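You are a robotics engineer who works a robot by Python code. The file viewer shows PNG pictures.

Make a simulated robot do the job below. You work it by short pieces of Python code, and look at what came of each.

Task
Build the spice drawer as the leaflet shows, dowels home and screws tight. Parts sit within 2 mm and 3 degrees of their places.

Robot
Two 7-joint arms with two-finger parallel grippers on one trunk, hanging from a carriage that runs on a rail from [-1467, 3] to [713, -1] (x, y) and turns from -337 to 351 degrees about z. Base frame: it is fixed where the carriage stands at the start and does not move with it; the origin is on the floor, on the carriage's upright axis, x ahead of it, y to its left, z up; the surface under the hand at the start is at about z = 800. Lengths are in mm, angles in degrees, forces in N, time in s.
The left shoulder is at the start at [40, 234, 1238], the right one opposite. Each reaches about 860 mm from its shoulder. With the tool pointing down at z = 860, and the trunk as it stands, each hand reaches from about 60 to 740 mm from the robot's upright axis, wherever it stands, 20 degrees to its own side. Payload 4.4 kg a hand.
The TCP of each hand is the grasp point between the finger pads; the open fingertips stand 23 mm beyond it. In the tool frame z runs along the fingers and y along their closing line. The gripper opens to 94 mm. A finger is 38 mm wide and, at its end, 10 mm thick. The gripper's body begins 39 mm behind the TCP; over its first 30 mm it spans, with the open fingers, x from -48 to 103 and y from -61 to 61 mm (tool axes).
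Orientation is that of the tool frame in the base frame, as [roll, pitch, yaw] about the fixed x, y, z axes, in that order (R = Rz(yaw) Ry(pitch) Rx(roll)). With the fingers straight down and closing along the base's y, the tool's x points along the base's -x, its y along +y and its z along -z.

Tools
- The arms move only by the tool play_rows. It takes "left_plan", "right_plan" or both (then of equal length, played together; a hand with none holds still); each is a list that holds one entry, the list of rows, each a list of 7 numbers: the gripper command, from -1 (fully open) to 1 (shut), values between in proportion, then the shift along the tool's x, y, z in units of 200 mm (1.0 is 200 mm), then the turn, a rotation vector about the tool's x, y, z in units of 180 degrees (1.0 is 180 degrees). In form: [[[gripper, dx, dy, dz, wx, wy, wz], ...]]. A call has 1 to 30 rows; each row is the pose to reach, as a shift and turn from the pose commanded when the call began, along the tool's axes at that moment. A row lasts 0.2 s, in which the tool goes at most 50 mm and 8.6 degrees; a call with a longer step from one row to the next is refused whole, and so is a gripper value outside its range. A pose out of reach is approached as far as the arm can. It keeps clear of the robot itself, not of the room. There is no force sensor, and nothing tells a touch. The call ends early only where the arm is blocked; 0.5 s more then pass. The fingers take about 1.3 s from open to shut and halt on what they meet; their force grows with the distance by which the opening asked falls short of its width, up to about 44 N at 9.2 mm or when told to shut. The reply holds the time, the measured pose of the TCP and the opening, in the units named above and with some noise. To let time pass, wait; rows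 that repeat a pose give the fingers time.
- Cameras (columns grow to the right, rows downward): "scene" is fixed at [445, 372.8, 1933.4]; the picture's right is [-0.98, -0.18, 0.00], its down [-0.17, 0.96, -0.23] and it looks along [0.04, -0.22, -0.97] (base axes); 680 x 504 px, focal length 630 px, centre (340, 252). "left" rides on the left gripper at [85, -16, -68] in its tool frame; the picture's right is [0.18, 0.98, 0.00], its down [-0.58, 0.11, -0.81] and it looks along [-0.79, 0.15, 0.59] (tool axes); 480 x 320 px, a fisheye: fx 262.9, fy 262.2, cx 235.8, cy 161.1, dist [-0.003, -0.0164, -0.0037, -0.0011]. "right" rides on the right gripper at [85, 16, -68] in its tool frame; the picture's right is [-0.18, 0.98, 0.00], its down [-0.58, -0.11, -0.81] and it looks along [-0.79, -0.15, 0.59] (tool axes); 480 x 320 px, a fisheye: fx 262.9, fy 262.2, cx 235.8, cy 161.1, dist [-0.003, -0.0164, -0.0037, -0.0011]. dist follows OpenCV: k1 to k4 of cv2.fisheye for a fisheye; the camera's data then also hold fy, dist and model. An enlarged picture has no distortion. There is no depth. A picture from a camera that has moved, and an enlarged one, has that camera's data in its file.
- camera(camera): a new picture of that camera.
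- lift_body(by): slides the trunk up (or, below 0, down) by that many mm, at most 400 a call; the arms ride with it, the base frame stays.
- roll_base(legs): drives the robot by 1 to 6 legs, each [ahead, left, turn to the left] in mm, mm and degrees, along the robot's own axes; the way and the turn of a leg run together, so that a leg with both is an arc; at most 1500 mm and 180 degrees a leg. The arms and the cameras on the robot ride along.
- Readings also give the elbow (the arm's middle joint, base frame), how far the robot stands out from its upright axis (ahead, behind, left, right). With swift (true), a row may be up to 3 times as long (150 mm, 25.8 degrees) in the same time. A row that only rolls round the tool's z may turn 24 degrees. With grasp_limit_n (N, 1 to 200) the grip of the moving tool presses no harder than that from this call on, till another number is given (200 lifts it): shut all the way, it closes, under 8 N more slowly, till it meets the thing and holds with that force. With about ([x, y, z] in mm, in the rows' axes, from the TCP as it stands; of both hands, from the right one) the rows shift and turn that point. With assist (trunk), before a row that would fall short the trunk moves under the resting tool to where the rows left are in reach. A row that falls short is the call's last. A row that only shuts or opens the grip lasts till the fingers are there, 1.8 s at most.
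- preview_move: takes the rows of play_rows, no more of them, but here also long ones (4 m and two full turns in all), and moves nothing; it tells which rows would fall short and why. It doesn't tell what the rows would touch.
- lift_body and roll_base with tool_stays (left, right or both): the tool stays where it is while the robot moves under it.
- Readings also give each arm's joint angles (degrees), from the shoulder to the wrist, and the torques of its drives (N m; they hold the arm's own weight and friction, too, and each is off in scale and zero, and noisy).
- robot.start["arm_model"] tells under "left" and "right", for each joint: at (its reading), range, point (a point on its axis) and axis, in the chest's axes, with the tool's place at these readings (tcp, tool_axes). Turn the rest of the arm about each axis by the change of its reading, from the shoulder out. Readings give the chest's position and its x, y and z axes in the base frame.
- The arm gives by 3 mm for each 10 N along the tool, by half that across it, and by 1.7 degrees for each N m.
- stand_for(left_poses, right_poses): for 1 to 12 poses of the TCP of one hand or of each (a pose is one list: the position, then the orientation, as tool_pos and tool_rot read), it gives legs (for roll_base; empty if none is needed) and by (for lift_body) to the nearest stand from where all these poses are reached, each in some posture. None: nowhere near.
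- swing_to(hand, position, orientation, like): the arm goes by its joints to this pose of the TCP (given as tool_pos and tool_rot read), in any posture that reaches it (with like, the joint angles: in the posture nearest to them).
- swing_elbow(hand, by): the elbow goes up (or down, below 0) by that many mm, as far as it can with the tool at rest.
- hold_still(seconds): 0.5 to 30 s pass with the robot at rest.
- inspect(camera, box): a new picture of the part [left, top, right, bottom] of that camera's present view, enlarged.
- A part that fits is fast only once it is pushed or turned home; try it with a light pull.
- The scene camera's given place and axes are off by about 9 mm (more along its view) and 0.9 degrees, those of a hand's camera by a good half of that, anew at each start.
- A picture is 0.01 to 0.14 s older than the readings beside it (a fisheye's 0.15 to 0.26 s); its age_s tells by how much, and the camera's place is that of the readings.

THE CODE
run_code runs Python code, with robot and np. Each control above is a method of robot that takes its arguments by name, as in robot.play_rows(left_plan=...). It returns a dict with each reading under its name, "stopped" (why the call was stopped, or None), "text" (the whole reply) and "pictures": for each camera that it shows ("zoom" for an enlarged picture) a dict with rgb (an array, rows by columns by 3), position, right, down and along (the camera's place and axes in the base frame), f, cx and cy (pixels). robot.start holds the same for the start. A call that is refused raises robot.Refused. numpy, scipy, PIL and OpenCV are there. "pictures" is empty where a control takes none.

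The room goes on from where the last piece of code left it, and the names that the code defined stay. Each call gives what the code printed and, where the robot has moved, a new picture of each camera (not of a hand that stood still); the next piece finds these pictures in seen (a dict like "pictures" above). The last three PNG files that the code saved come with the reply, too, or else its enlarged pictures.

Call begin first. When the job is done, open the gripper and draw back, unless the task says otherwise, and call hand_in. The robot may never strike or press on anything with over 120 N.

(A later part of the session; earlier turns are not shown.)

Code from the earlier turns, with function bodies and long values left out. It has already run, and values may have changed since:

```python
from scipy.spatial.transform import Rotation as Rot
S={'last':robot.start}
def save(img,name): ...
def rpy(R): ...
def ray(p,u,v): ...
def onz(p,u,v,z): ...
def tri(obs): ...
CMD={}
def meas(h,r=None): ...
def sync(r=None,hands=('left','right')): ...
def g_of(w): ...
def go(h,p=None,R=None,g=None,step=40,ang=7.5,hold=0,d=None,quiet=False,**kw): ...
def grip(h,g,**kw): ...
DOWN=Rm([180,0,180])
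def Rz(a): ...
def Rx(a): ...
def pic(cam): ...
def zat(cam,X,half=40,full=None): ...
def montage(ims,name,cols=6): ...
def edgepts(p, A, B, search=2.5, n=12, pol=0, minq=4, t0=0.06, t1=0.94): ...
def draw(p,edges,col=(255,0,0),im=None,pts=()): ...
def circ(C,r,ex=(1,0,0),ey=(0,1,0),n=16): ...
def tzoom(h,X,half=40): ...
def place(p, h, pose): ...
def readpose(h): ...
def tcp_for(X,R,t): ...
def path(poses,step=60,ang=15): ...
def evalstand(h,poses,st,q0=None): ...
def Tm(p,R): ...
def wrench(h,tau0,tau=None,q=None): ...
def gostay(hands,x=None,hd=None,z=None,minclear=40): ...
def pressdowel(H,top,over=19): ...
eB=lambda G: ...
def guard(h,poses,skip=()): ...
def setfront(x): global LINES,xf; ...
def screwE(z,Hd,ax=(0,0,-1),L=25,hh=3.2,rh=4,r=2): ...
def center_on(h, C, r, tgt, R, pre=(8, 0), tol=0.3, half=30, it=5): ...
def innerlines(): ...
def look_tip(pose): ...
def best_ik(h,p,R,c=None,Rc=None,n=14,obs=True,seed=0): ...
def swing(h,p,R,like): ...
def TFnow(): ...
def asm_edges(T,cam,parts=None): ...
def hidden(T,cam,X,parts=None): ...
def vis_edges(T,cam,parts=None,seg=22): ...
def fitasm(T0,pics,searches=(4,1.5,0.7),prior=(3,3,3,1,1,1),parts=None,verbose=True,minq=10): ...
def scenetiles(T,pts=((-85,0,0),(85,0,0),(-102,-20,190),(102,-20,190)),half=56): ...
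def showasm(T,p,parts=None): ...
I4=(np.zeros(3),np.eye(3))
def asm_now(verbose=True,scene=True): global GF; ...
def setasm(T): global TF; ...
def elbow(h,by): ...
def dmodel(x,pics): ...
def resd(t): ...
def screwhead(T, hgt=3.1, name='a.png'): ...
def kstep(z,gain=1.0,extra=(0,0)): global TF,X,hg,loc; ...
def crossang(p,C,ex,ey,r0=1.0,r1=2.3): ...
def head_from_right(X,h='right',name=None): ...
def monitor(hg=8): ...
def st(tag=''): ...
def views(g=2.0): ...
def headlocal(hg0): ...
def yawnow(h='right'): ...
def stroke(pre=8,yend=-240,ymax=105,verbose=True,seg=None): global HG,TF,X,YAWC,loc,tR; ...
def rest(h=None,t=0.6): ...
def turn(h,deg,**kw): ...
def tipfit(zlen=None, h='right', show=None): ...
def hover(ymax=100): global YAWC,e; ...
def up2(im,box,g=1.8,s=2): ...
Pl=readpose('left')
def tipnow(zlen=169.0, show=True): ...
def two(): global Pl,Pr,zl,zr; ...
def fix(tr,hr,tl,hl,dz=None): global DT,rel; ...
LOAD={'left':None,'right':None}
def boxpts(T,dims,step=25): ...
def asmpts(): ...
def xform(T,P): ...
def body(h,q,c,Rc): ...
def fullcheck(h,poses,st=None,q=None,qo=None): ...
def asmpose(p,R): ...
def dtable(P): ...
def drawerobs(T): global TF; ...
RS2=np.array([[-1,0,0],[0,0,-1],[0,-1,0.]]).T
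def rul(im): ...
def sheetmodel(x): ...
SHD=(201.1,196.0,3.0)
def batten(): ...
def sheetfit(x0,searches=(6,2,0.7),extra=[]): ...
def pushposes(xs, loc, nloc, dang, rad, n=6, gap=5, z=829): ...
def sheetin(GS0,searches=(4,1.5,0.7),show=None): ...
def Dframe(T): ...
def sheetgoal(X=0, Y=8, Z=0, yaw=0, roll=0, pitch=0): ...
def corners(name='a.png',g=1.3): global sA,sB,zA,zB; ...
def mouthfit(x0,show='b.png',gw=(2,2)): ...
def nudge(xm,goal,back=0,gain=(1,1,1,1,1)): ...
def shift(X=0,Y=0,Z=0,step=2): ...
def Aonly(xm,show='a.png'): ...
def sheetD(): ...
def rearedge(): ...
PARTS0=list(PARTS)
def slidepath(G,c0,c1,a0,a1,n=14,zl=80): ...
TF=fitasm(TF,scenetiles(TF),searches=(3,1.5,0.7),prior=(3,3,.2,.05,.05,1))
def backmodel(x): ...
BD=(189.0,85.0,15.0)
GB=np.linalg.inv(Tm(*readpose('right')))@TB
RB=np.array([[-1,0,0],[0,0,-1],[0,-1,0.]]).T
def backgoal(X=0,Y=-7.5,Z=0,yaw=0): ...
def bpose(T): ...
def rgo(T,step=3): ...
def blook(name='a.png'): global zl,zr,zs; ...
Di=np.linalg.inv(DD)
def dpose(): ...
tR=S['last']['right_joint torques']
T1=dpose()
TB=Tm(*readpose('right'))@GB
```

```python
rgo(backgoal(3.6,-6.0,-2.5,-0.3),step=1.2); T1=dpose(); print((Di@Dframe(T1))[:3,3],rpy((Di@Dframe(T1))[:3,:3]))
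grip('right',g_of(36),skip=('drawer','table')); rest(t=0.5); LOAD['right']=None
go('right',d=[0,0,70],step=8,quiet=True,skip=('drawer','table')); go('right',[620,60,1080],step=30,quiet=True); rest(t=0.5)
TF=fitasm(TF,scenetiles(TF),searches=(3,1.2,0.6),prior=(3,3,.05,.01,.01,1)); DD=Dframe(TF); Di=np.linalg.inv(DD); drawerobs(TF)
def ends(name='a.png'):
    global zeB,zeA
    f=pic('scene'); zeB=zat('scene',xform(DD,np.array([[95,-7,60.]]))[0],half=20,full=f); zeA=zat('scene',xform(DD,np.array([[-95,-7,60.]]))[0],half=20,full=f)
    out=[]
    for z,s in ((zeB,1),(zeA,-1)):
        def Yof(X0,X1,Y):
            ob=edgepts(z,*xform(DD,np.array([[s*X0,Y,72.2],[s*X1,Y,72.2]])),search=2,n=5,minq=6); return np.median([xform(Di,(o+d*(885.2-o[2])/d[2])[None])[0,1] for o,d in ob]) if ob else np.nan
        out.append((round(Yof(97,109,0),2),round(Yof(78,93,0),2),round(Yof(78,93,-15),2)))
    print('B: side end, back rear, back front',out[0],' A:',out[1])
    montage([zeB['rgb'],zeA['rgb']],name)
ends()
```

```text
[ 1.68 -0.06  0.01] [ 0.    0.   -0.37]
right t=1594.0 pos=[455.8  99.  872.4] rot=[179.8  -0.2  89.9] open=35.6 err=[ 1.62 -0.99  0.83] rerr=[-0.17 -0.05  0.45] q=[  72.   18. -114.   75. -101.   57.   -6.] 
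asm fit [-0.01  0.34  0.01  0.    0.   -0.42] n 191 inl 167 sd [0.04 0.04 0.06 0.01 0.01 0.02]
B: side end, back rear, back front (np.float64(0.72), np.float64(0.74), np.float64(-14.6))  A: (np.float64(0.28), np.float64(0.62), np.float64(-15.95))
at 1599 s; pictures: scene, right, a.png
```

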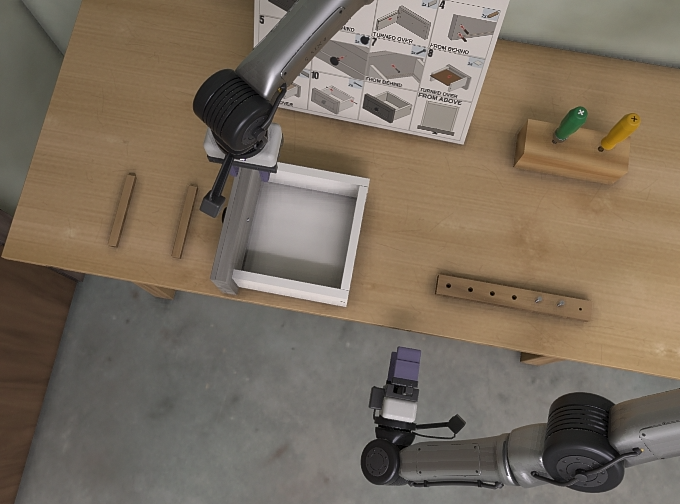

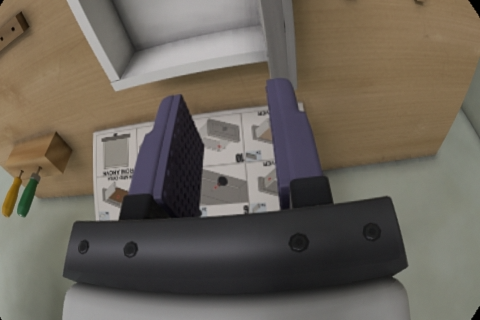

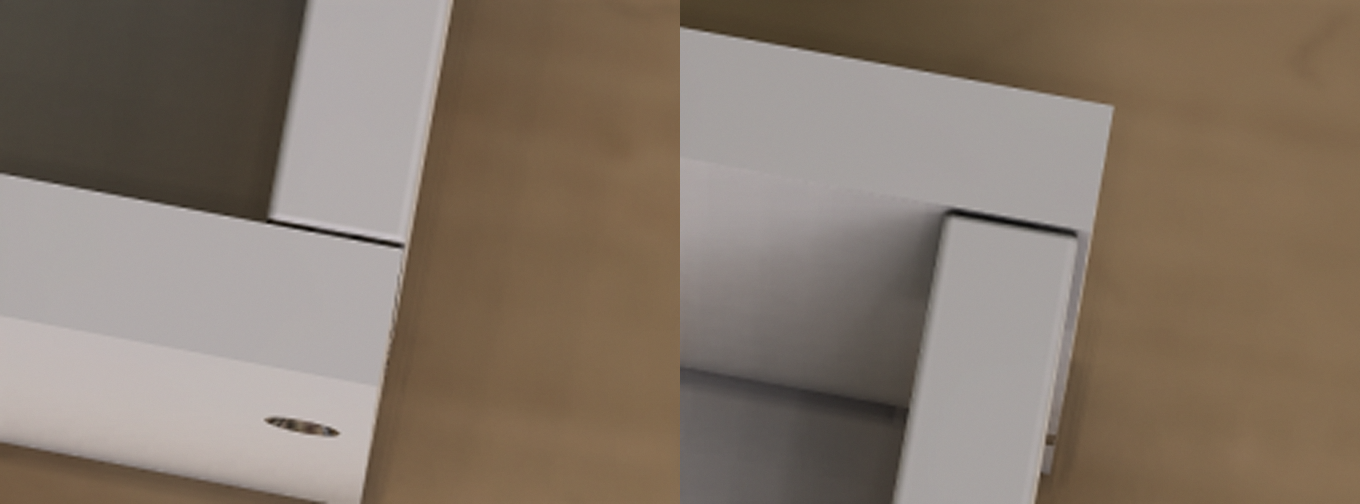

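```python
PARTS=PARTS0+[(Tm(np.array([0,-50.8,92.]),Rx(90)),SHD),(Tm(np.array([0,-20.3,192.5]),np.eye(3)),BD)]; drawerobs(TF)
H1=np.array([113.1,131.6,838.5]); H2=np.array([72.9,131.9,838.5])
for yw in (-90,-45,0,90):
    R=Rz(yw)@DOWN; W=[CMD['left'],(np.array([230,260,960.]),R),(H1+[0,0,70]-R@[8,0,15],R),(H1-R@[8,0,15],R)]; print(yw,fullcheck('left',path(W,step=30,ang=10)))
```

```text
-90 {'err': np.float64(0.1), 'marg': 13, 'q': array([ 32.,  27., -93., 119.,  30., -90., -17.]), 'hand-table': 30}
-45 {'err': np.float64(0.1), 'marg': 13, 'q': array([ 33.,  27., -93., 118.,  31., -90.,  28.]), 'hand-table': 30}
0 {'err': np.float64(0.2), 'marg': 13, 'q': array([ 33.,  28., -93., 118.,  32., -89.,  72.]), 'hand-table': 30}
90 {'err': np.float64(0.2), 'marg': 11, 'q': array([ 27.,  29., -87., 120.,  29., -91., 158.]), 'hand-table': 30}
at 1599 s; pictures: none, as the robot has not moved
```

```python
R=Rz(0)@DOWN
go('left',[230,260,960],R,g=g_of(24),step=30,quiet=True); go('left',H1+[0,0,28]-R@[8,0,15],R,step=25); rest('left',t=0.6)
zl=zat('left',H1-[0,0,6],half=28); zs=zat('scene',H2-[0,0,6],half=20)
montage([np.clip(zl['rgb']*1.3,0,255).astype(np.uint8),zs['rgb']],'a.png')
```

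```text
left t=1604.8 pos=[121.7 130.9 883.3] rot=[-179.8    0.2 -180. ] open=24.3 err=[ 0.6 -0.7  1.8] rerr=[-0.2 -0.2 -0. ] q=[ 31.  28. -88. 123.  32. -95.  71.] 
left t=1605.4 pos=[121.6 131.  883.5] rot=[-179.7    0.1 -180. ] open=24.3 err=[ 0.5 -0.6  2. ] rerr=[-0.3 -0.1 -0. ] q=[ 31.  28. -88. 123.  32. -95.  71.]
at 1605 s; pictures: scene, left, a.png
```

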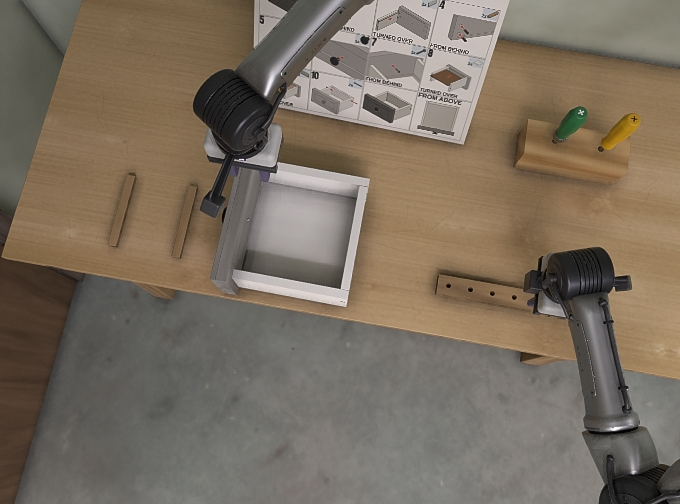

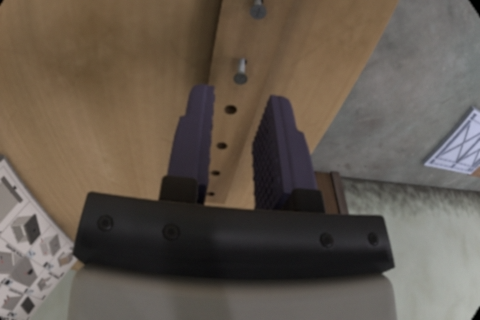

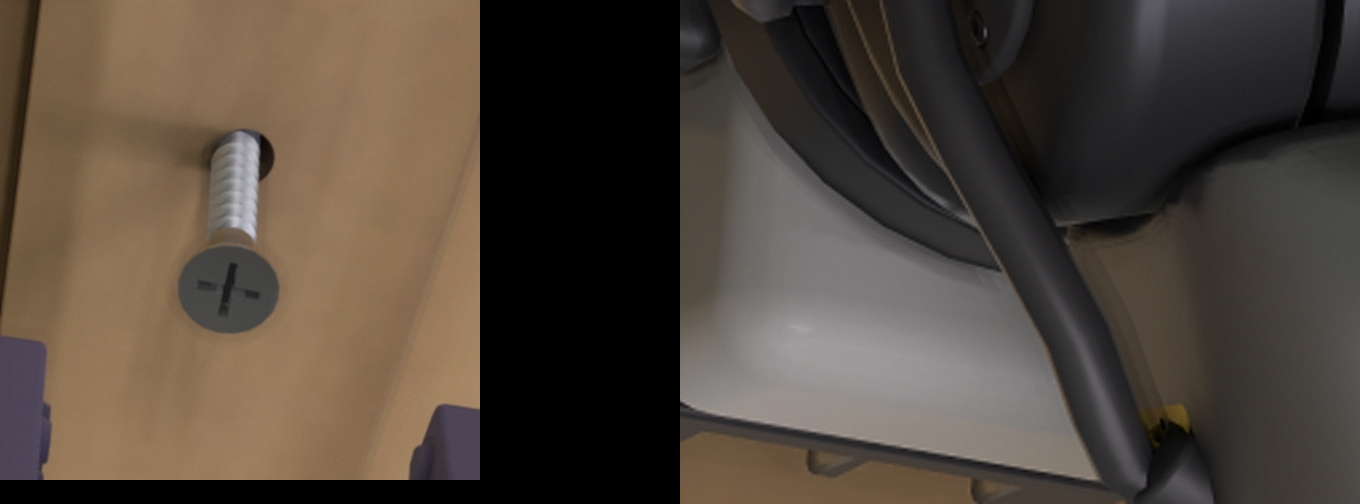

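```python
a=onz(zl,178,290,838.5); b=onz(zl,279,290,838.5); c=onz(zl,229,245,838.5); d=onz(zl,229,333,838.5); print(np.linalg.norm(a-b),np.linalg.norm(c-d),(a+b)/2,(c+d)/2)
a=onz(zl,210,158,818.4); b=onz(zl,274,158,818.4); print('hole',np.linalg.norm(a-b),(a+b)/2, onz(zl,242,128,818.4))
a=onz(zl,210,160,818.4); b=onz(zl,259,160,818.4); print('shank',np.linalg.norm(a-b),(a+b)/2)
```

```text
7.7354411598178965 7.874778323404531 [112.88 130.87 838.5 ] [112.87 130.91 838.5 ]
hole 5.36929163332432 [114.   132.41 818.4 ] [111.35 131.84 818.4 ]
shank 4.115067972823297 [114.3  131.83 818.4 ]
at 1605 s; pictures: none, as the robot has not moved
```

```python
def tiltR(n,R0):
    n=np.array(n,float); n/=np.linalg.norm(n); ax=np.cross([0,0,1],n); s=np.linalg.norm(ax); return Rot.from_rotvec(ax/max(s,1e-9)*np.arcsin(s)).as_matrix()@R0
n1=np.array([-0.06,-0.045,1]); R1=tiltR(n1,Rz(0)@DOWN)
grip('left',g_of(17),quiet=True)
t,z,C=center_on('left',[112.88,130.9,838.5],3.9,[8,0,15],R1)
save(np.clip(draw(z,circ(C,3.9))*1.3,0,255).astype(np.uint8),'a.png')
```

```text
in tool [ 9.14  1.   45.59]
in tool [ 8.38 -0.02 21.76]
in tool [ 9.51 -0.71 13.73]
in tool [ 6.56  0.07 16.8 ]
in tool [ 8.48  0.54 13.92]
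in tool [ 6.76 -0.18 15.34]
at 1613 s; pictures: scene, left, a.png
```

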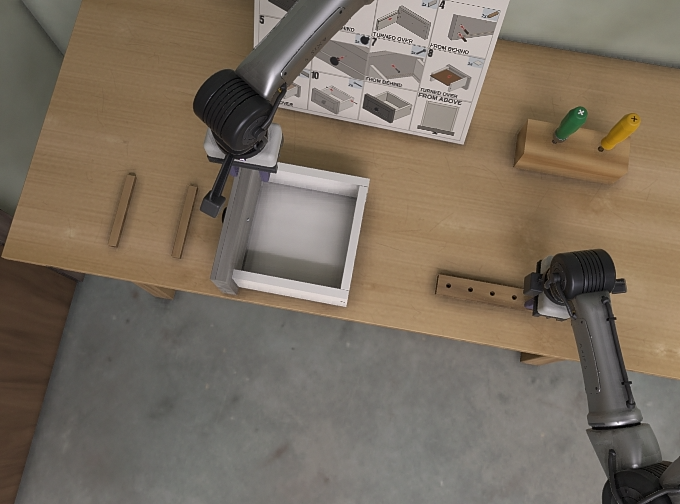

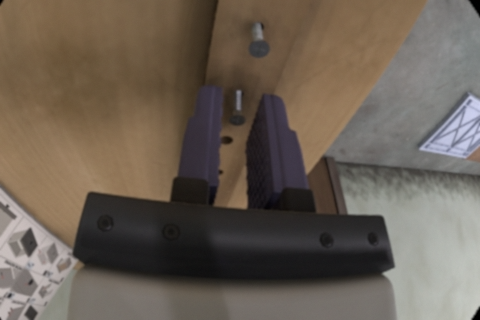

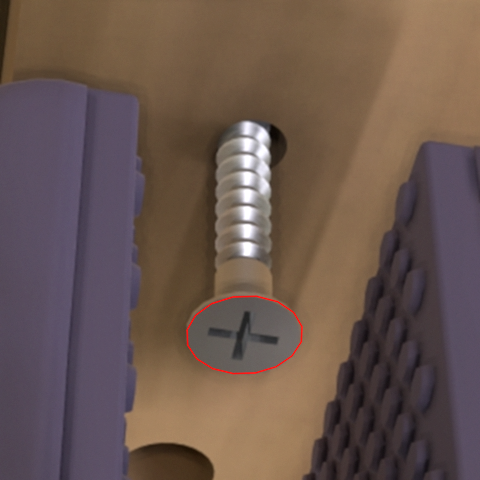

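```python
grip('left',1.0,grasp_limit_n=20); rest('left',t=0.5); print(S['last']['left_opening'])
z0=tzoom('left',[7,0,25],34)
go('left',d=n1*24,step=4,quiet=True); go('left',d=[0,0,30],step=10,quiet=True); rest('left',t=0.6); print(S['last']['left_opening'])
z1=place(tzoom('left',[7,0,30],40),'left',I4)
montage([np.clip(z0['rgb']*1.3,0,255).astype(np.uint8),np.clip(z1['rgb']*1.3,0,255).astype(np.uint8)],'a.png')
```

```text
left t=1613.7 pos=[118.7 132.3 854.3] rot=[177.2   3.5 179.8] open=6.3 err=[0.98 0.58 0.36] rerr=[ 0.22 -0.07 -0.11] q=[ 30.  28. -92. 119.  25. -92.  72.] 
left t=1614.2 pos=[118.7 132.4 854.3] rot=[177.2   3.5 179.8] open=6.3 err=[0.98 0.68 0.36] rerr=[ 0.22 -0.07 -0.11] q=[ 30.  28. -92. 119.  25. -92.  72.] 
6.3
left t=1617.6 pos=[117.4 130.8 906.9] rot=[177.2   3.6 179.9] open=6.3 err=[ 1.12  0.16 -1.04] rerr=[ 0.22 -0.17 -0.01] q=[  32.   27.  -90.  128.   29. -100.   75.] 
6.3
at 1618 s; pictures: scene, left, a.png
```

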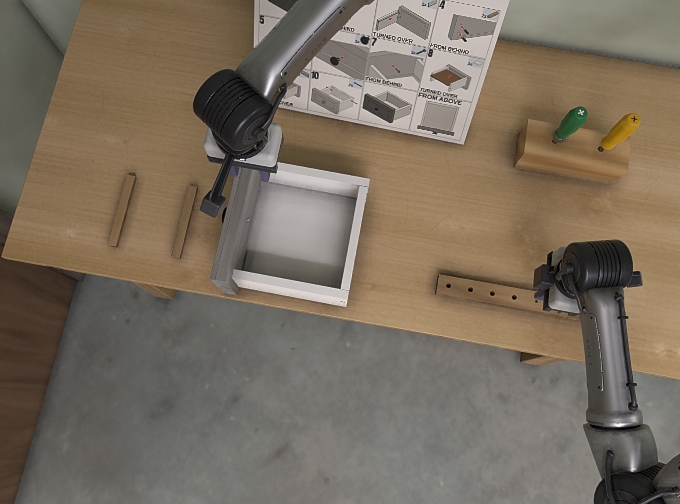

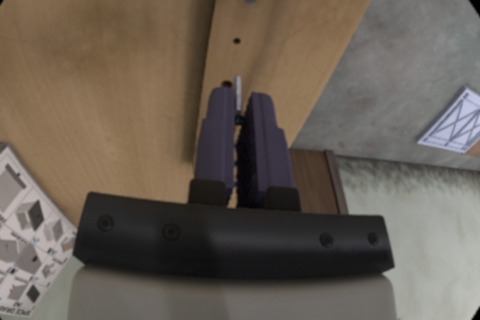

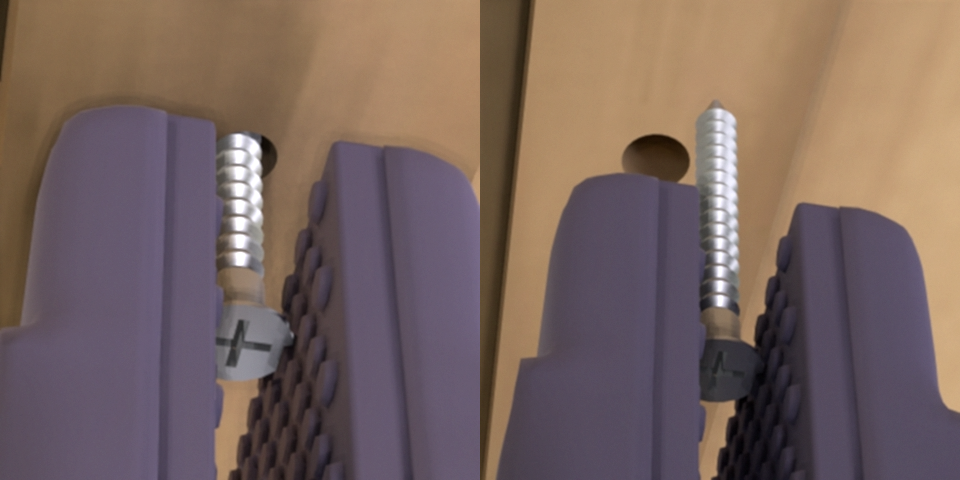

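```python
LOAD['left']=np.array([[7,0,z_] for z_ in (20,35,52)],float)
W=[CMD['left'],(np.array([160,220,950.]),Rz(0)@DOWN),(np.array([280,310,920.]),RS2)]; print(fullcheck('left',path(W,step=30,ang=10)))
go('left',*W[1],step=25,quiet=True); go('left',*W[2],step=25,ang=6); rest('left',t=0.5)
HB=xform(DD,np.array([[110.15,-7.5,37.5]]))[0]; print(HB)
Lp=[(HB+[0,230,0],RS2),(HB+[0,20,0],RS2)]; Rp=[(np.array([455,95,950.]),Rz(-90)@DOWN),(np.array([455,95,870.]),Rz(-90)@DOWN)]
res=[]
for x in (80,140,200,260):
    for hd in (15,25,35):
        for z in (1220,1280,1340):
            a=evalstand('left',Lp,(x,hd,z),S['last']['left_joint angles']); b=evalstand('right',Rp,(x,hd,z),S['last']['right_joint angles'])
            if a and b: res.append((min(a[0],b[0]),x,hd,z,a[1:4],b[1:4]))
for r in sorted(res,key=lambda r:-r[0])[:8]: print(r)
```

```text
{'err': np.float64(0.1), 'marg': 14, 'q': array([ 30.,  33., -53.,  65., 139., -86., -23.]), 'load-table': 56}
left t=1622.5 pos=[281.4 308.3 918.9] rot=[-90.    0.2 180. ] open=6.3 err=[ 1.4 -1.7 -1.1] rerr=[-0.  -0.2 -0. ] q=[ 28.  32. -49.  65. 136. -88. -21.] 
left t=1623.0 pos=[281.7 308.6 919. ] rot=[-90.3   0.2 179.9] open=6.3 err=[ 1.7 -1.4 -1. ] rerr=[ 0.3 -0.2 -0.1] q=[ 28.  32. -49.  65. 136. -88. -21.] 
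[456.72 201.62 850.64]
(np.float64(17.8), 140, 15, 1220, (18, 115, array([ 23.,  49., -42.,  68., 145., -97., -23.])), (22, 88, array([  90.,   13., -109.,  122., -101.,   74.,   36.])))
(np.float64(16.5), 200, 15, 1280, (16, 115, array([ 16.,  49., -42.,  65., 143., -99., -32.])), (20, 88, array([  81.,    7., -114.,  124., -112.,   75.,   46.])))
(np.float64(16.4), 260, 15, 1280, (18, 115, array([  7.,  56., -41.,  73., 146., -96., -37.])), (16, 88, array([  78.,    1., -115.,  128., -115.,   78.,   57.])))
(np.float64(16.0), 200, 15, 1220, (16, 115, array([ 14.,  56., -39.,  78., 148., -94., -26.])), (16, 88, array([  88.,    7., -109.,  128., -104.,   76.,   48.])))
(np.float64(13.6), 260, 15, 1340, (14, 115, array([  11.,   47.,  -44.,   57.,  141., -101.,  -43.])), (22, 88, array([  71.,    2., -119.,  122., -123.,   77.,   54.])))
(np.float64(13.4), 80, 15, 1220, (13, 115, array([  33.,   41.,  -44.,   54.,  142., -102.,  -22.])), (29, 88, array([  91.,   17., -109.,  115.,  -98.,   73.,   24.])))
(np.float64(12.7), 140, 15, 1280, (13, 115, array([  25.,   42.,  -44.,   53.,  141., -102.,  -30.])), (26, 88, array([  83.,   12., -114.,  118., -108.,   71.,   35.])))
(np.float64(12.0), 140, 25, 1220, (12, 115, array([  35.,   37.,  -48.,   58.,  139., -103.,  -20.])), (15, 88, array([  90.,   22., -111.,  129., -104.,   74.,   44.])))
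at 1623 s; pictures: scene, left
```

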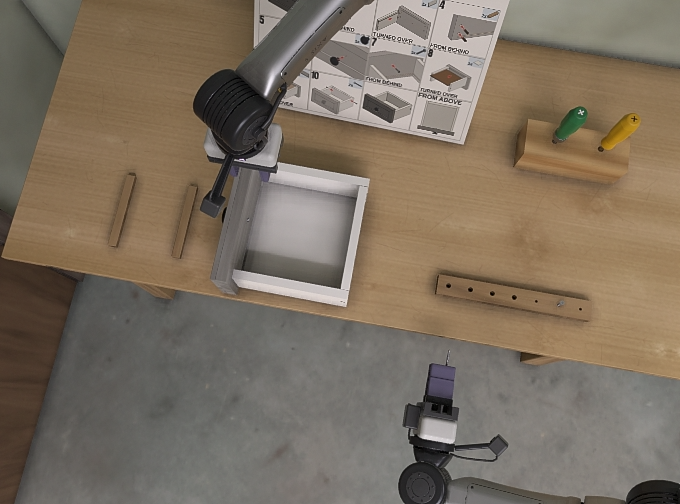

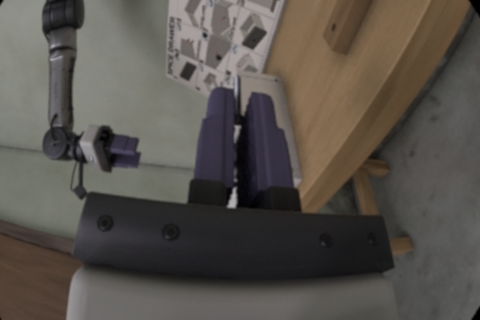

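```python
gostay(['left','right'],160,15,1255); sync()
RSD=DD[:3,:3]@Rz(-90)@RS2; print(RSD)
ST=np.array([7,0,51.])
go('left',tcp_for(HB+DD[:3,0]*12,RSD,ST),RSD,step=25); rest('left',t=0.6)
def slook(name='a.png'):
    global zl,zs,Pl
    Pl=readpose('left'); zl=place(tzoom('left',[7,0,45],40),'left',Pl); zs=zat('scene',HB+DD[:3,0]*16,half=20)
    montage([np.clip(zl['rgb']*1.2,0,255).astype(np.uint8),zs['rgb']],name)
slook()
```

```text
{'left': (222, np.float64(0.0), 13, array([-15.,  71., -35., 114., 151., -68., -36.])), 'right': (76, np.float64(0.0), 32, array([ 100.,   26., -104.,  110.,  -85.,   78.,    7.]))}
stand [160.5, -2.6, 15.3] [159.8, -0.6, 1255.6] [284.2, 309.2, 920.2] [626.1, 60.9, 1080.3] [630.4, -258.4, 1306.1] [44.8, 570.5, 1117.0]
[[-1.    0.   -0.01]
 [ 0.01  0.   -1.  ]
 [-0.   -1.   -0.  ]]
left t=1635.4 pos=[464.1 264.1 852. ] rot=[-90.    0.1 179.8] open=6.3 err=[-0.16 -0.46  1.32] rerr=[-0.04 -0.09  0.29] q=[ 16.  42. -46.  87. 138. -75. -20.] 
left t=1636.0 pos=[463.6 263.9 852. ] rot=[-90.1   0.1 179.8] open=6.3 err=[-0.66 -0.66  1.32] rerr=[ 0.06 -0.09  0.29] q=[ 16.  43. -46.  87. 138. -75. -20.]
at 1636 s; pictures: scene, right, left, a.png
```

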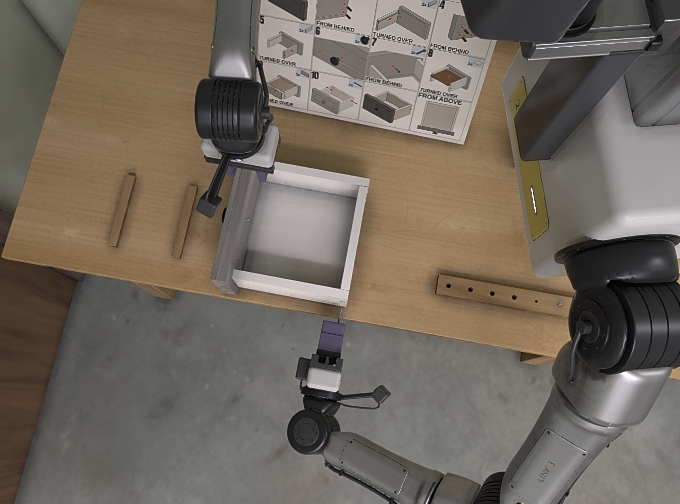

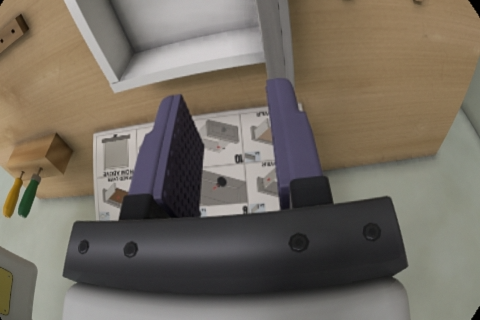

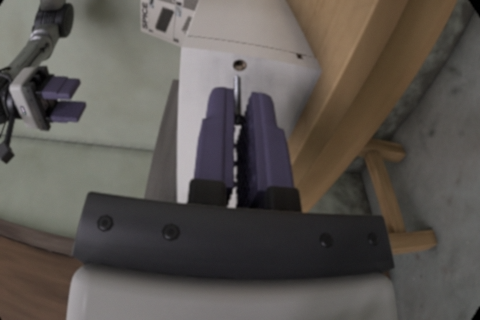

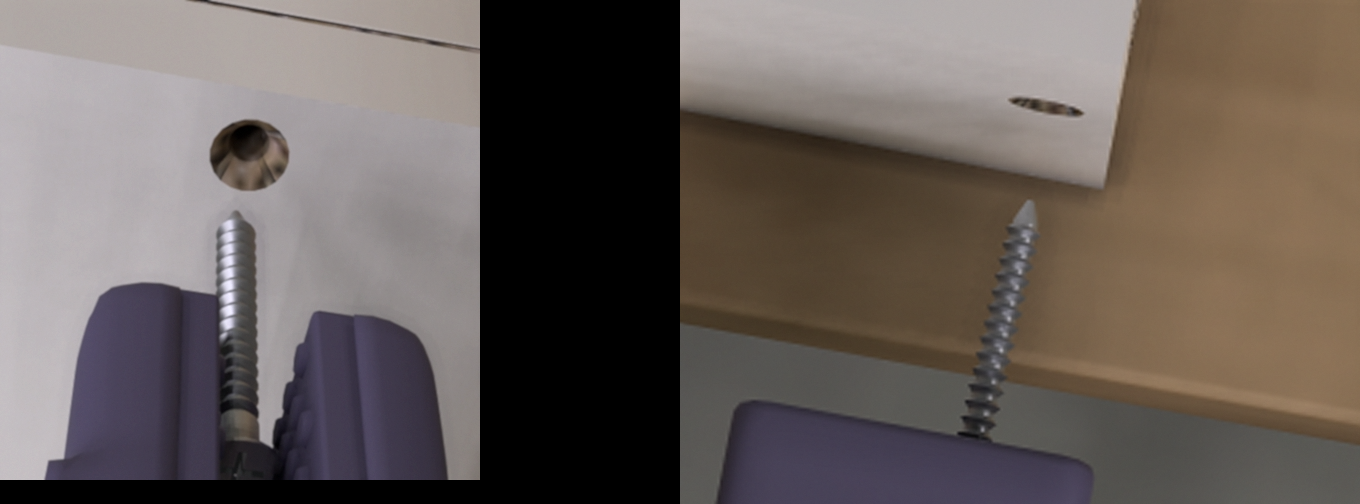

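```python
def sfix(tl,bl,hl,ts,bs,hs):
    Xt,e1=tri([(zl,*tl),(zs,*ts)]); Xh,e2=tri([(zl,*hl),(zs,*hs)])
    n1_=np.cross(ray(zl,*tl),ray(zl,*bl)); n2_=np.cross(ray(zs,*ts),ray(zs,*bs)); a=np.cross(n1_,n2_); a/=np.linalg.norm(a); a*=np.sign(a@Pl[1][:,2])
    print('tip-hole',Xt-Xh,'hole',Xh,'axis',a,'tip in tool',Pl[1].T@(Xt-Pl[0]),'axis in tool',Pl[1].T@a,e1,e2); return Xt,Xh,a
def align(h,Xt,a,Xg,ag,step=4):
    ax=np.cross(a,ag); s=np.linalg.norm(ax); Rd=Rot.from_rotvec(ax/max(s,1e-9)*np.arcsin(s)).as_matrix(); p,R=CMD[h]
    go(h,Xg+Rd@(p-Xt),Rd@R,step=step,ang=2,quiet=True,skip=('drawer','table')); rest(h,t=0.6)
Xt,Xh,a=sfix((236,210),(240,425),(249,155),(351,200),(295,436),(366,106))
nB=DD[:3,0]
align('left',Xt,a,Xh+nB*3,-nB); slook()
```

```text
tip-hole [-0.26 10.69  1.54] hole [456.51 201.61 851.08] axis [-0.05 -1.    0.02] tip in tool [ 7.35 -0.26 52.18] axis in tool [ 0.05 -0.02  1.  ] [array([-0. ,  0.5]), array([ 0.4, -0.2])] [array([-0. ,  0.1]), array([ 0.1, -0. ])]
left t=1637.4 pos=[462.1 255.8 849.9] rot=[ -91.1    0.  -178.1] open=6.3 err=[-0.02 -1.41 -0.07] rerr=[ 0.16  0.04 -0.26] q=[ 14.  43. -46.  89. 138. -71. -20.]
at 1637 s; pictures: scene, left, a.png
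```

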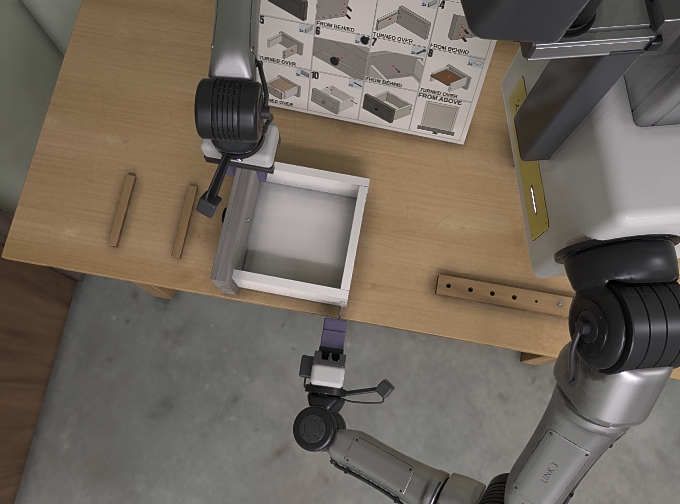

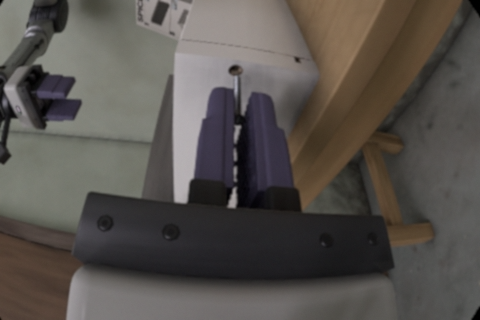

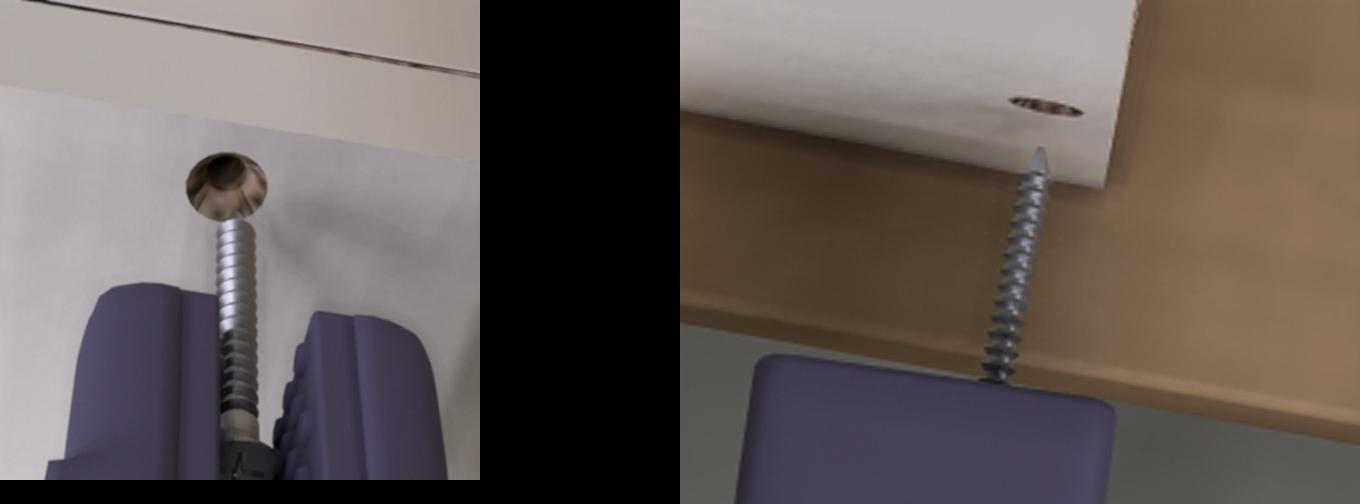

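```python
def lgo(d,step=2): go('left',d=d,step=step,quiet=True,skip=('drawer','table')); rest('left',t=0.6)
tL=S['last']['left_joint torques']
lgo(-nB*10+[0,0,0.9]); print(wrench('left',tL)[0]); 
lgo(-nB*8); print(wrench('left',tL)[0],meas('left')[0]-CMD['left'][0]); slook()
T1=dpose(); print((Di@Dframe(T1))[:3,3],rpy((Di@Dframe(T1))[:3,:3]))
```

```text
left t=1639.4 pos=[461.7 247.6 852. ] rot=[ -91.1    0.  -178.1] open=6.3 err=[-0.33  0.39  1.14] rerr=[ 0.16  0.04 -0.26] q=[ 14.  42. -46.  90. 137. -70. -19.] 
[-2.92 -0.88  0.81]
left t=1641.1 pos=[459.8 238.9 850.5] rot=[ -91.1    0.  -178.1] open=6.3 err=[-2.16 -0.31 -0.36] rerr=[ 0.16  0.04 -0.26] q=[ 14.  42. -46.  91. 136. -69. -18.] 
[-1.65 -0.9  -0.34] [-2.16 -0.31 -0.36]
[-0.15 -0.02  0.01] [0.   0.   0.06]
at 1641 s; pictures: scene, left, a.png
```

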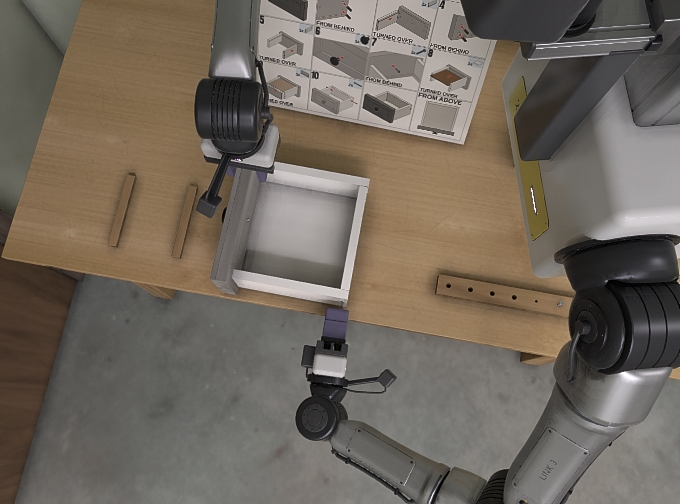

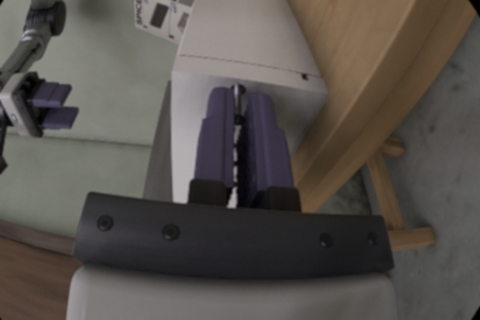

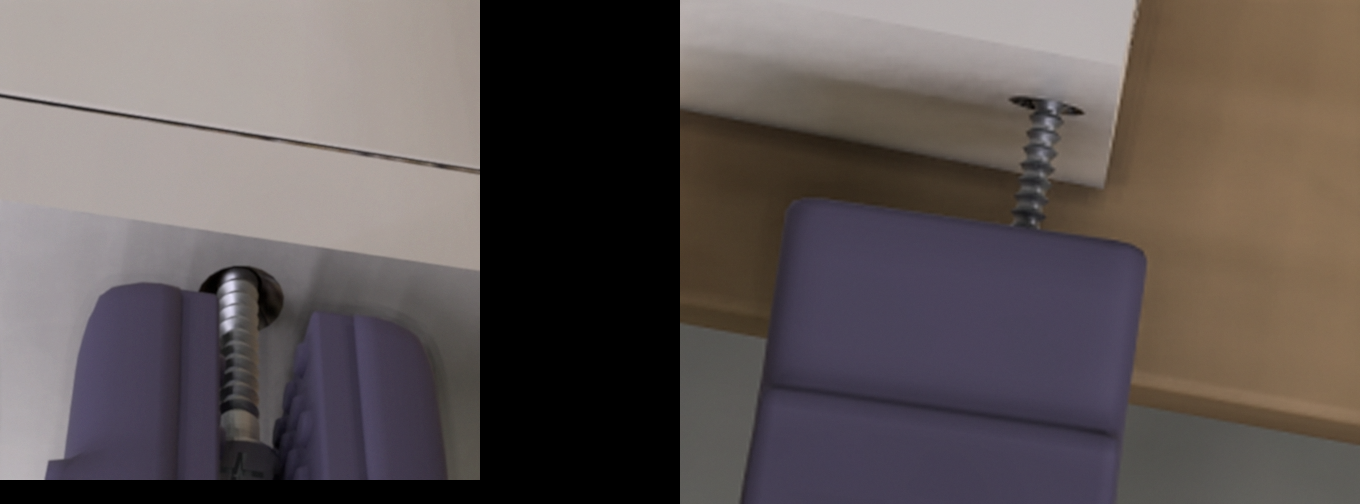

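```python
lgo(-nB*4,step=1.3); print(wrench('left',tL)[0],meas('left')[0]-CMD['left'][0])
T1=dpose(); print((Di@Dframe(T1))[:3,3],rpy((Di@Dframe(T1))[:3,:3])); ends('b.png'); slook()
```

```text
left t=1642.7 pos=[463.2 235.4 850.9] rot=[ -91.1    0.  -178.1] open=6.3 err=[1.27 0.19 0.05] rerr=[ 0.16  0.04 -0.26] q=[ 14.  42. -47.  91. 136. -68. -18.] 
[-1.72 -1.39 -0.23] [1.27 0.19 0.05]
[-0.13 -0.01  0.02] [0.   0.   0.05]
B: side end, back rear, back front (np.float64(0.73), np.float64(0.74), np.float64(-14.59))  A: (np.float64(0.28), np.float64(0.62), np.float64(-15.96))
at 1643 s; pictures: scene, left, b.png, a.png
```

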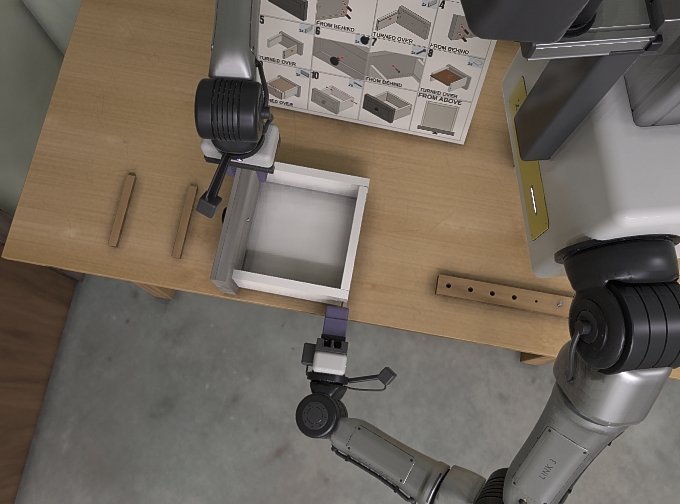

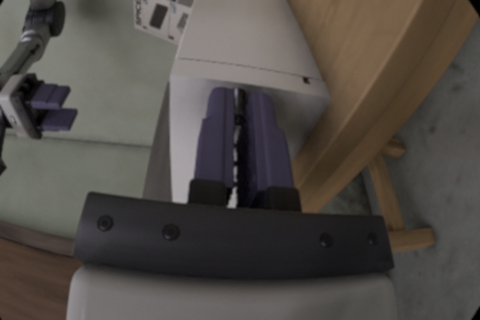

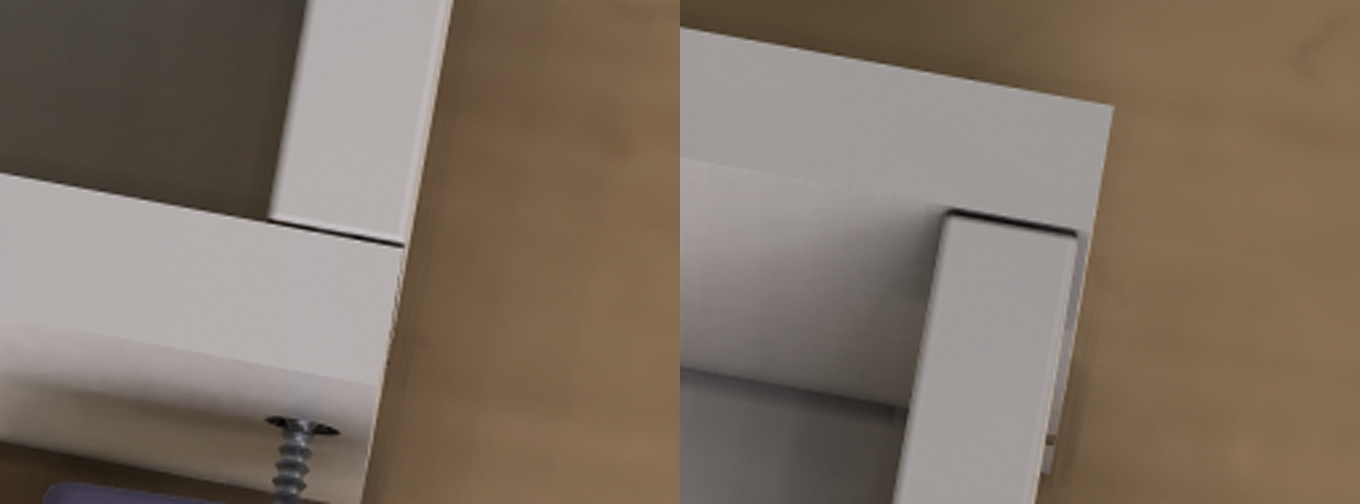

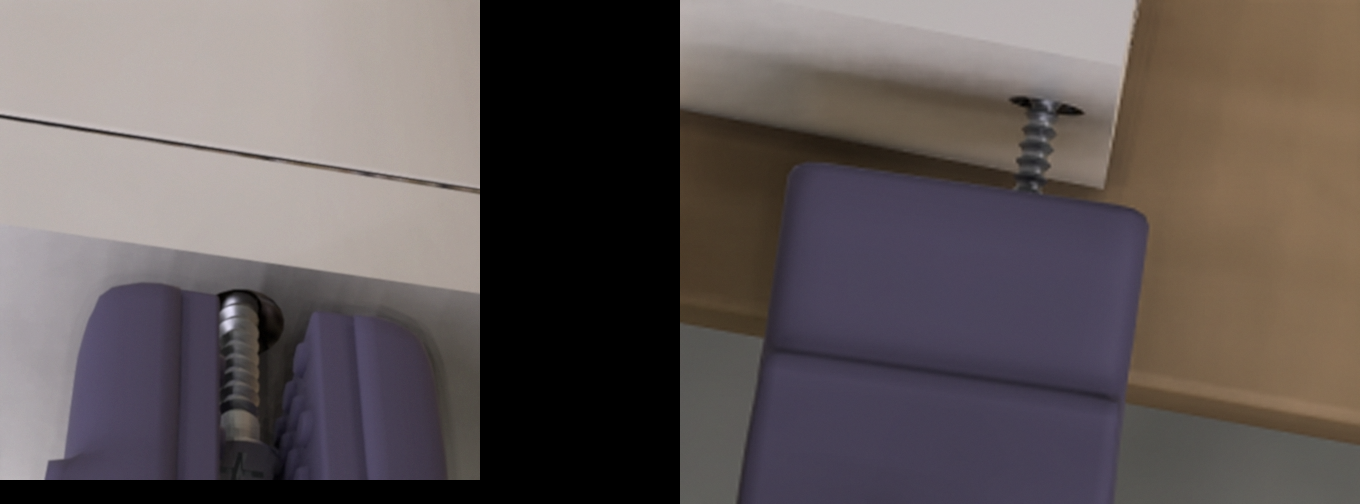

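```python
lgo(-nB*2.5,step=1.3); print(wrench('left',tL)[0],meas('left')[0]-CMD['left'][0])
T1=dpose(); print((Di@Dframe(T1))[:3,3],rpy((Di@Dframe(T1))[:3,:3])); ends('b.png')
```

```text
left t=1644.1 pos=[463.  234.3 852.1] rot=[ -91.1    0.  -178.1] open=6.3 err=[1.09 1.59 1.25] rerr=[ 0.16  0.04 -0.26] q=[ 14.  42. -47.  91. 136. -68. -18.] 
[-1.3  -3.74  0.96] [1.09 1.59 1.25]
[-0.34 -0.03  0.01] [-0.   0.   0.1]
B: side end, back rear, back front (np.float64(0.63), np.float64(0.49), np.float64(-14.9))  A: (np.float64(0.17), np.float64(0.55), np.float64(-16.02))
at 1644 s; pictures: scene, b.png
```

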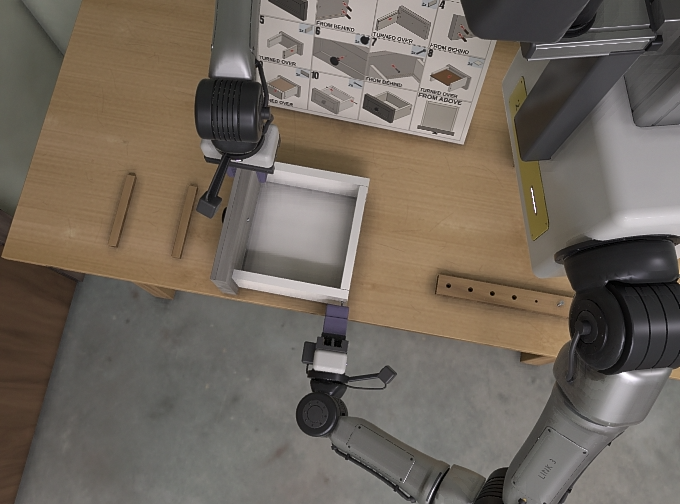

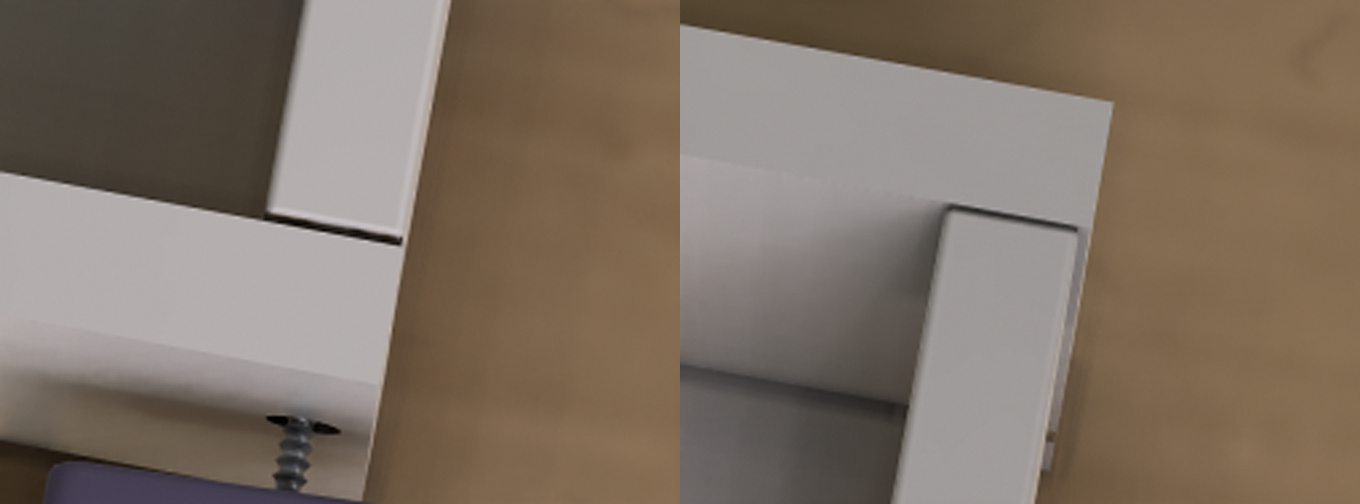

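```python
lgo(nB*1.0); grip('left',g_of(22),skip=('drawer','table')); rest('left',t=0.5); LOAD['left']=None
lgo(nB*40,step=6); slook()
```

```text
left t=1645.0 pos=[463.  234.2 852.2] rot=[ -91.1    0.  -178.1] open=6.3 err=[1.08 0.49 1.35] rerr=[ 0.16  0.04 -0.26] q=[ 14.  42. -47.  91. 136. -68. -18.] 
left t=1646.0 pos=[462.7 233.6 850.8] rot=[ -91.1    0.  -178.1] open=22.2 err=[ 0.78 -0.11 -0.05] rerr=[ 0.16  0.04 -0.26] q=[ 14.  42. -47.  91. 136. -68. -18.] 
left t=1646.5 pos=[462.7 233.6 850.7] rot=[ -91.1    0.2 -178. ] open=22.2 err=[ 0.78 -0.11 -0.15] rerr=[ 0.17 -0.16 -0.16] q=[ 14.  42. -47.  91. 136. -68. -18.] 
left t=1648.9 pos=[461.8 274.2 850.5] rot=[ -91.1    0.2 -178. ] open=22.2 err=[-0.46  0.49 -0.38] rerr=[ 0.17 -0.16 -0.16] q=[ 14.  44. -46.  88. 139. -73. -20.]
at 1649 s; pictures: scene, left, a.png
```

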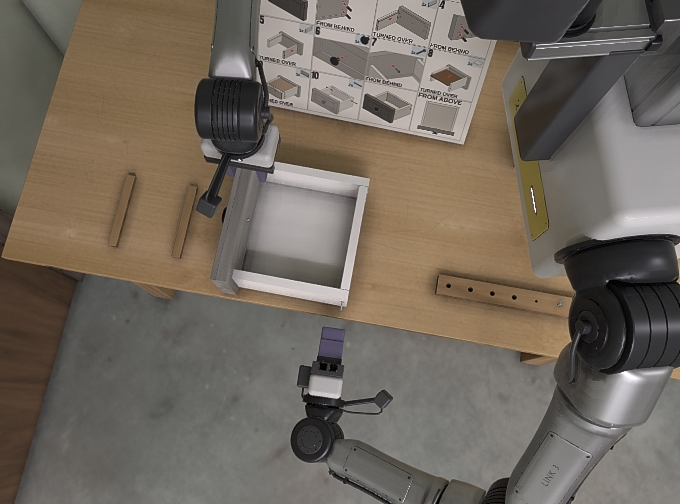

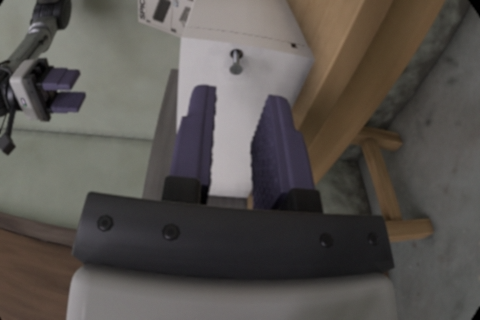

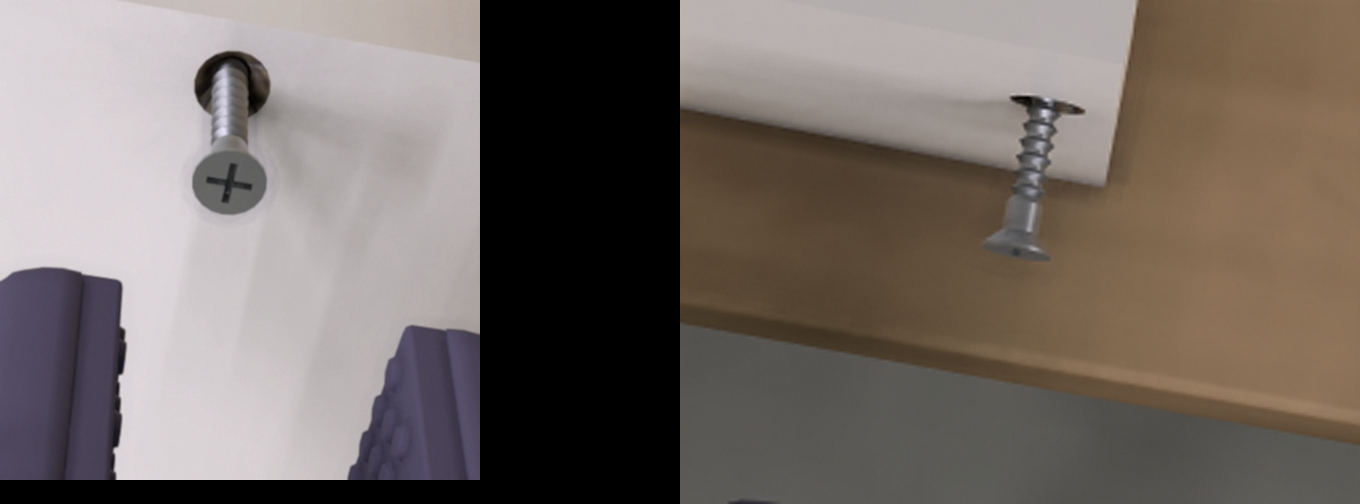

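```python
HD=np.array([125.2,-157.5,996.5])
res=[]
for yw in (-90,-30):
  Lp=[(HD+[0,0,160],Rz(yw)@DOWN),(HD+[0,0,-39],Rz(yw)@DOWN)]
  for x in (-200,-120,-40):
    for hd in (0,8,15):
        for z in (1380,1460,1540):
            a=evalstand('left',Lp,(x,hd,z))
            if a: res.append((a[1],yw,x,hd,z,a[2],a[3],a[4]))
for r in sorted(res,key=lambda r:-r[0])[:8]: print(r)
```

```text
(14, -90, -200, 0, 1380, 47, array([ 84.,  -7., -95., 103.,  83., -87.,  20.]), array([  67.,   -9., -111.,   88.,   67.,  -73.,   14.]))
(14, -30, -200, 0, 1380, 47, array([ 85.,  -7., -96., 103.,  84., -86.,  80.]), array([  68.,   -9., -113.,   88.,   68.,  -71.,   75.]))
(14, -30, -120, 0, 1460, 47, array([  59.,   -8.,  -93.,  108.,   61., -101.,   85.]), array([  46.,   -7., -107.,   86.,   47.,  -80.,   74.]))
(14, -30, -120, 0, 1540, 47, array([ 48.,  -6., -95., 101.,  49., -98.,  76.]), array([  36.,   -9., -105.,   70.,   39.,  -72.,   65.]))
(13, -90, -120, 0, 1460, 47, array([  69.,   -9., -100.,  108.,   68.,  -91.,   29.]), array([  53.,  -10., -115.,   86.,   54.,  -73.,   20.]))
(13, -30, -120, 0, 1380, 47, array([  72.,  -10.,  -89.,  112.,   75., -100.,   91.]), array([  58.,   -8., -108.,   97.,   57.,  -83.,   83.]))
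(12, -90, -200, 0, 1460, 47, array([  78.,   -7., -103.,   99.,   77.,  -81.,   19.]), array([  60.,  -11., -117.,   76.,   64.,  -65.,   10.]))
(12, -90, -120, 0, 1380, 47, array([ 80., -11., -94., 112.,  80., -91.,  33.]), array([  65.,  -11., -114.,   97.,   62.,  -76.,   27.]))
at 1649 s; pictures: none, as the robot has not moved
```

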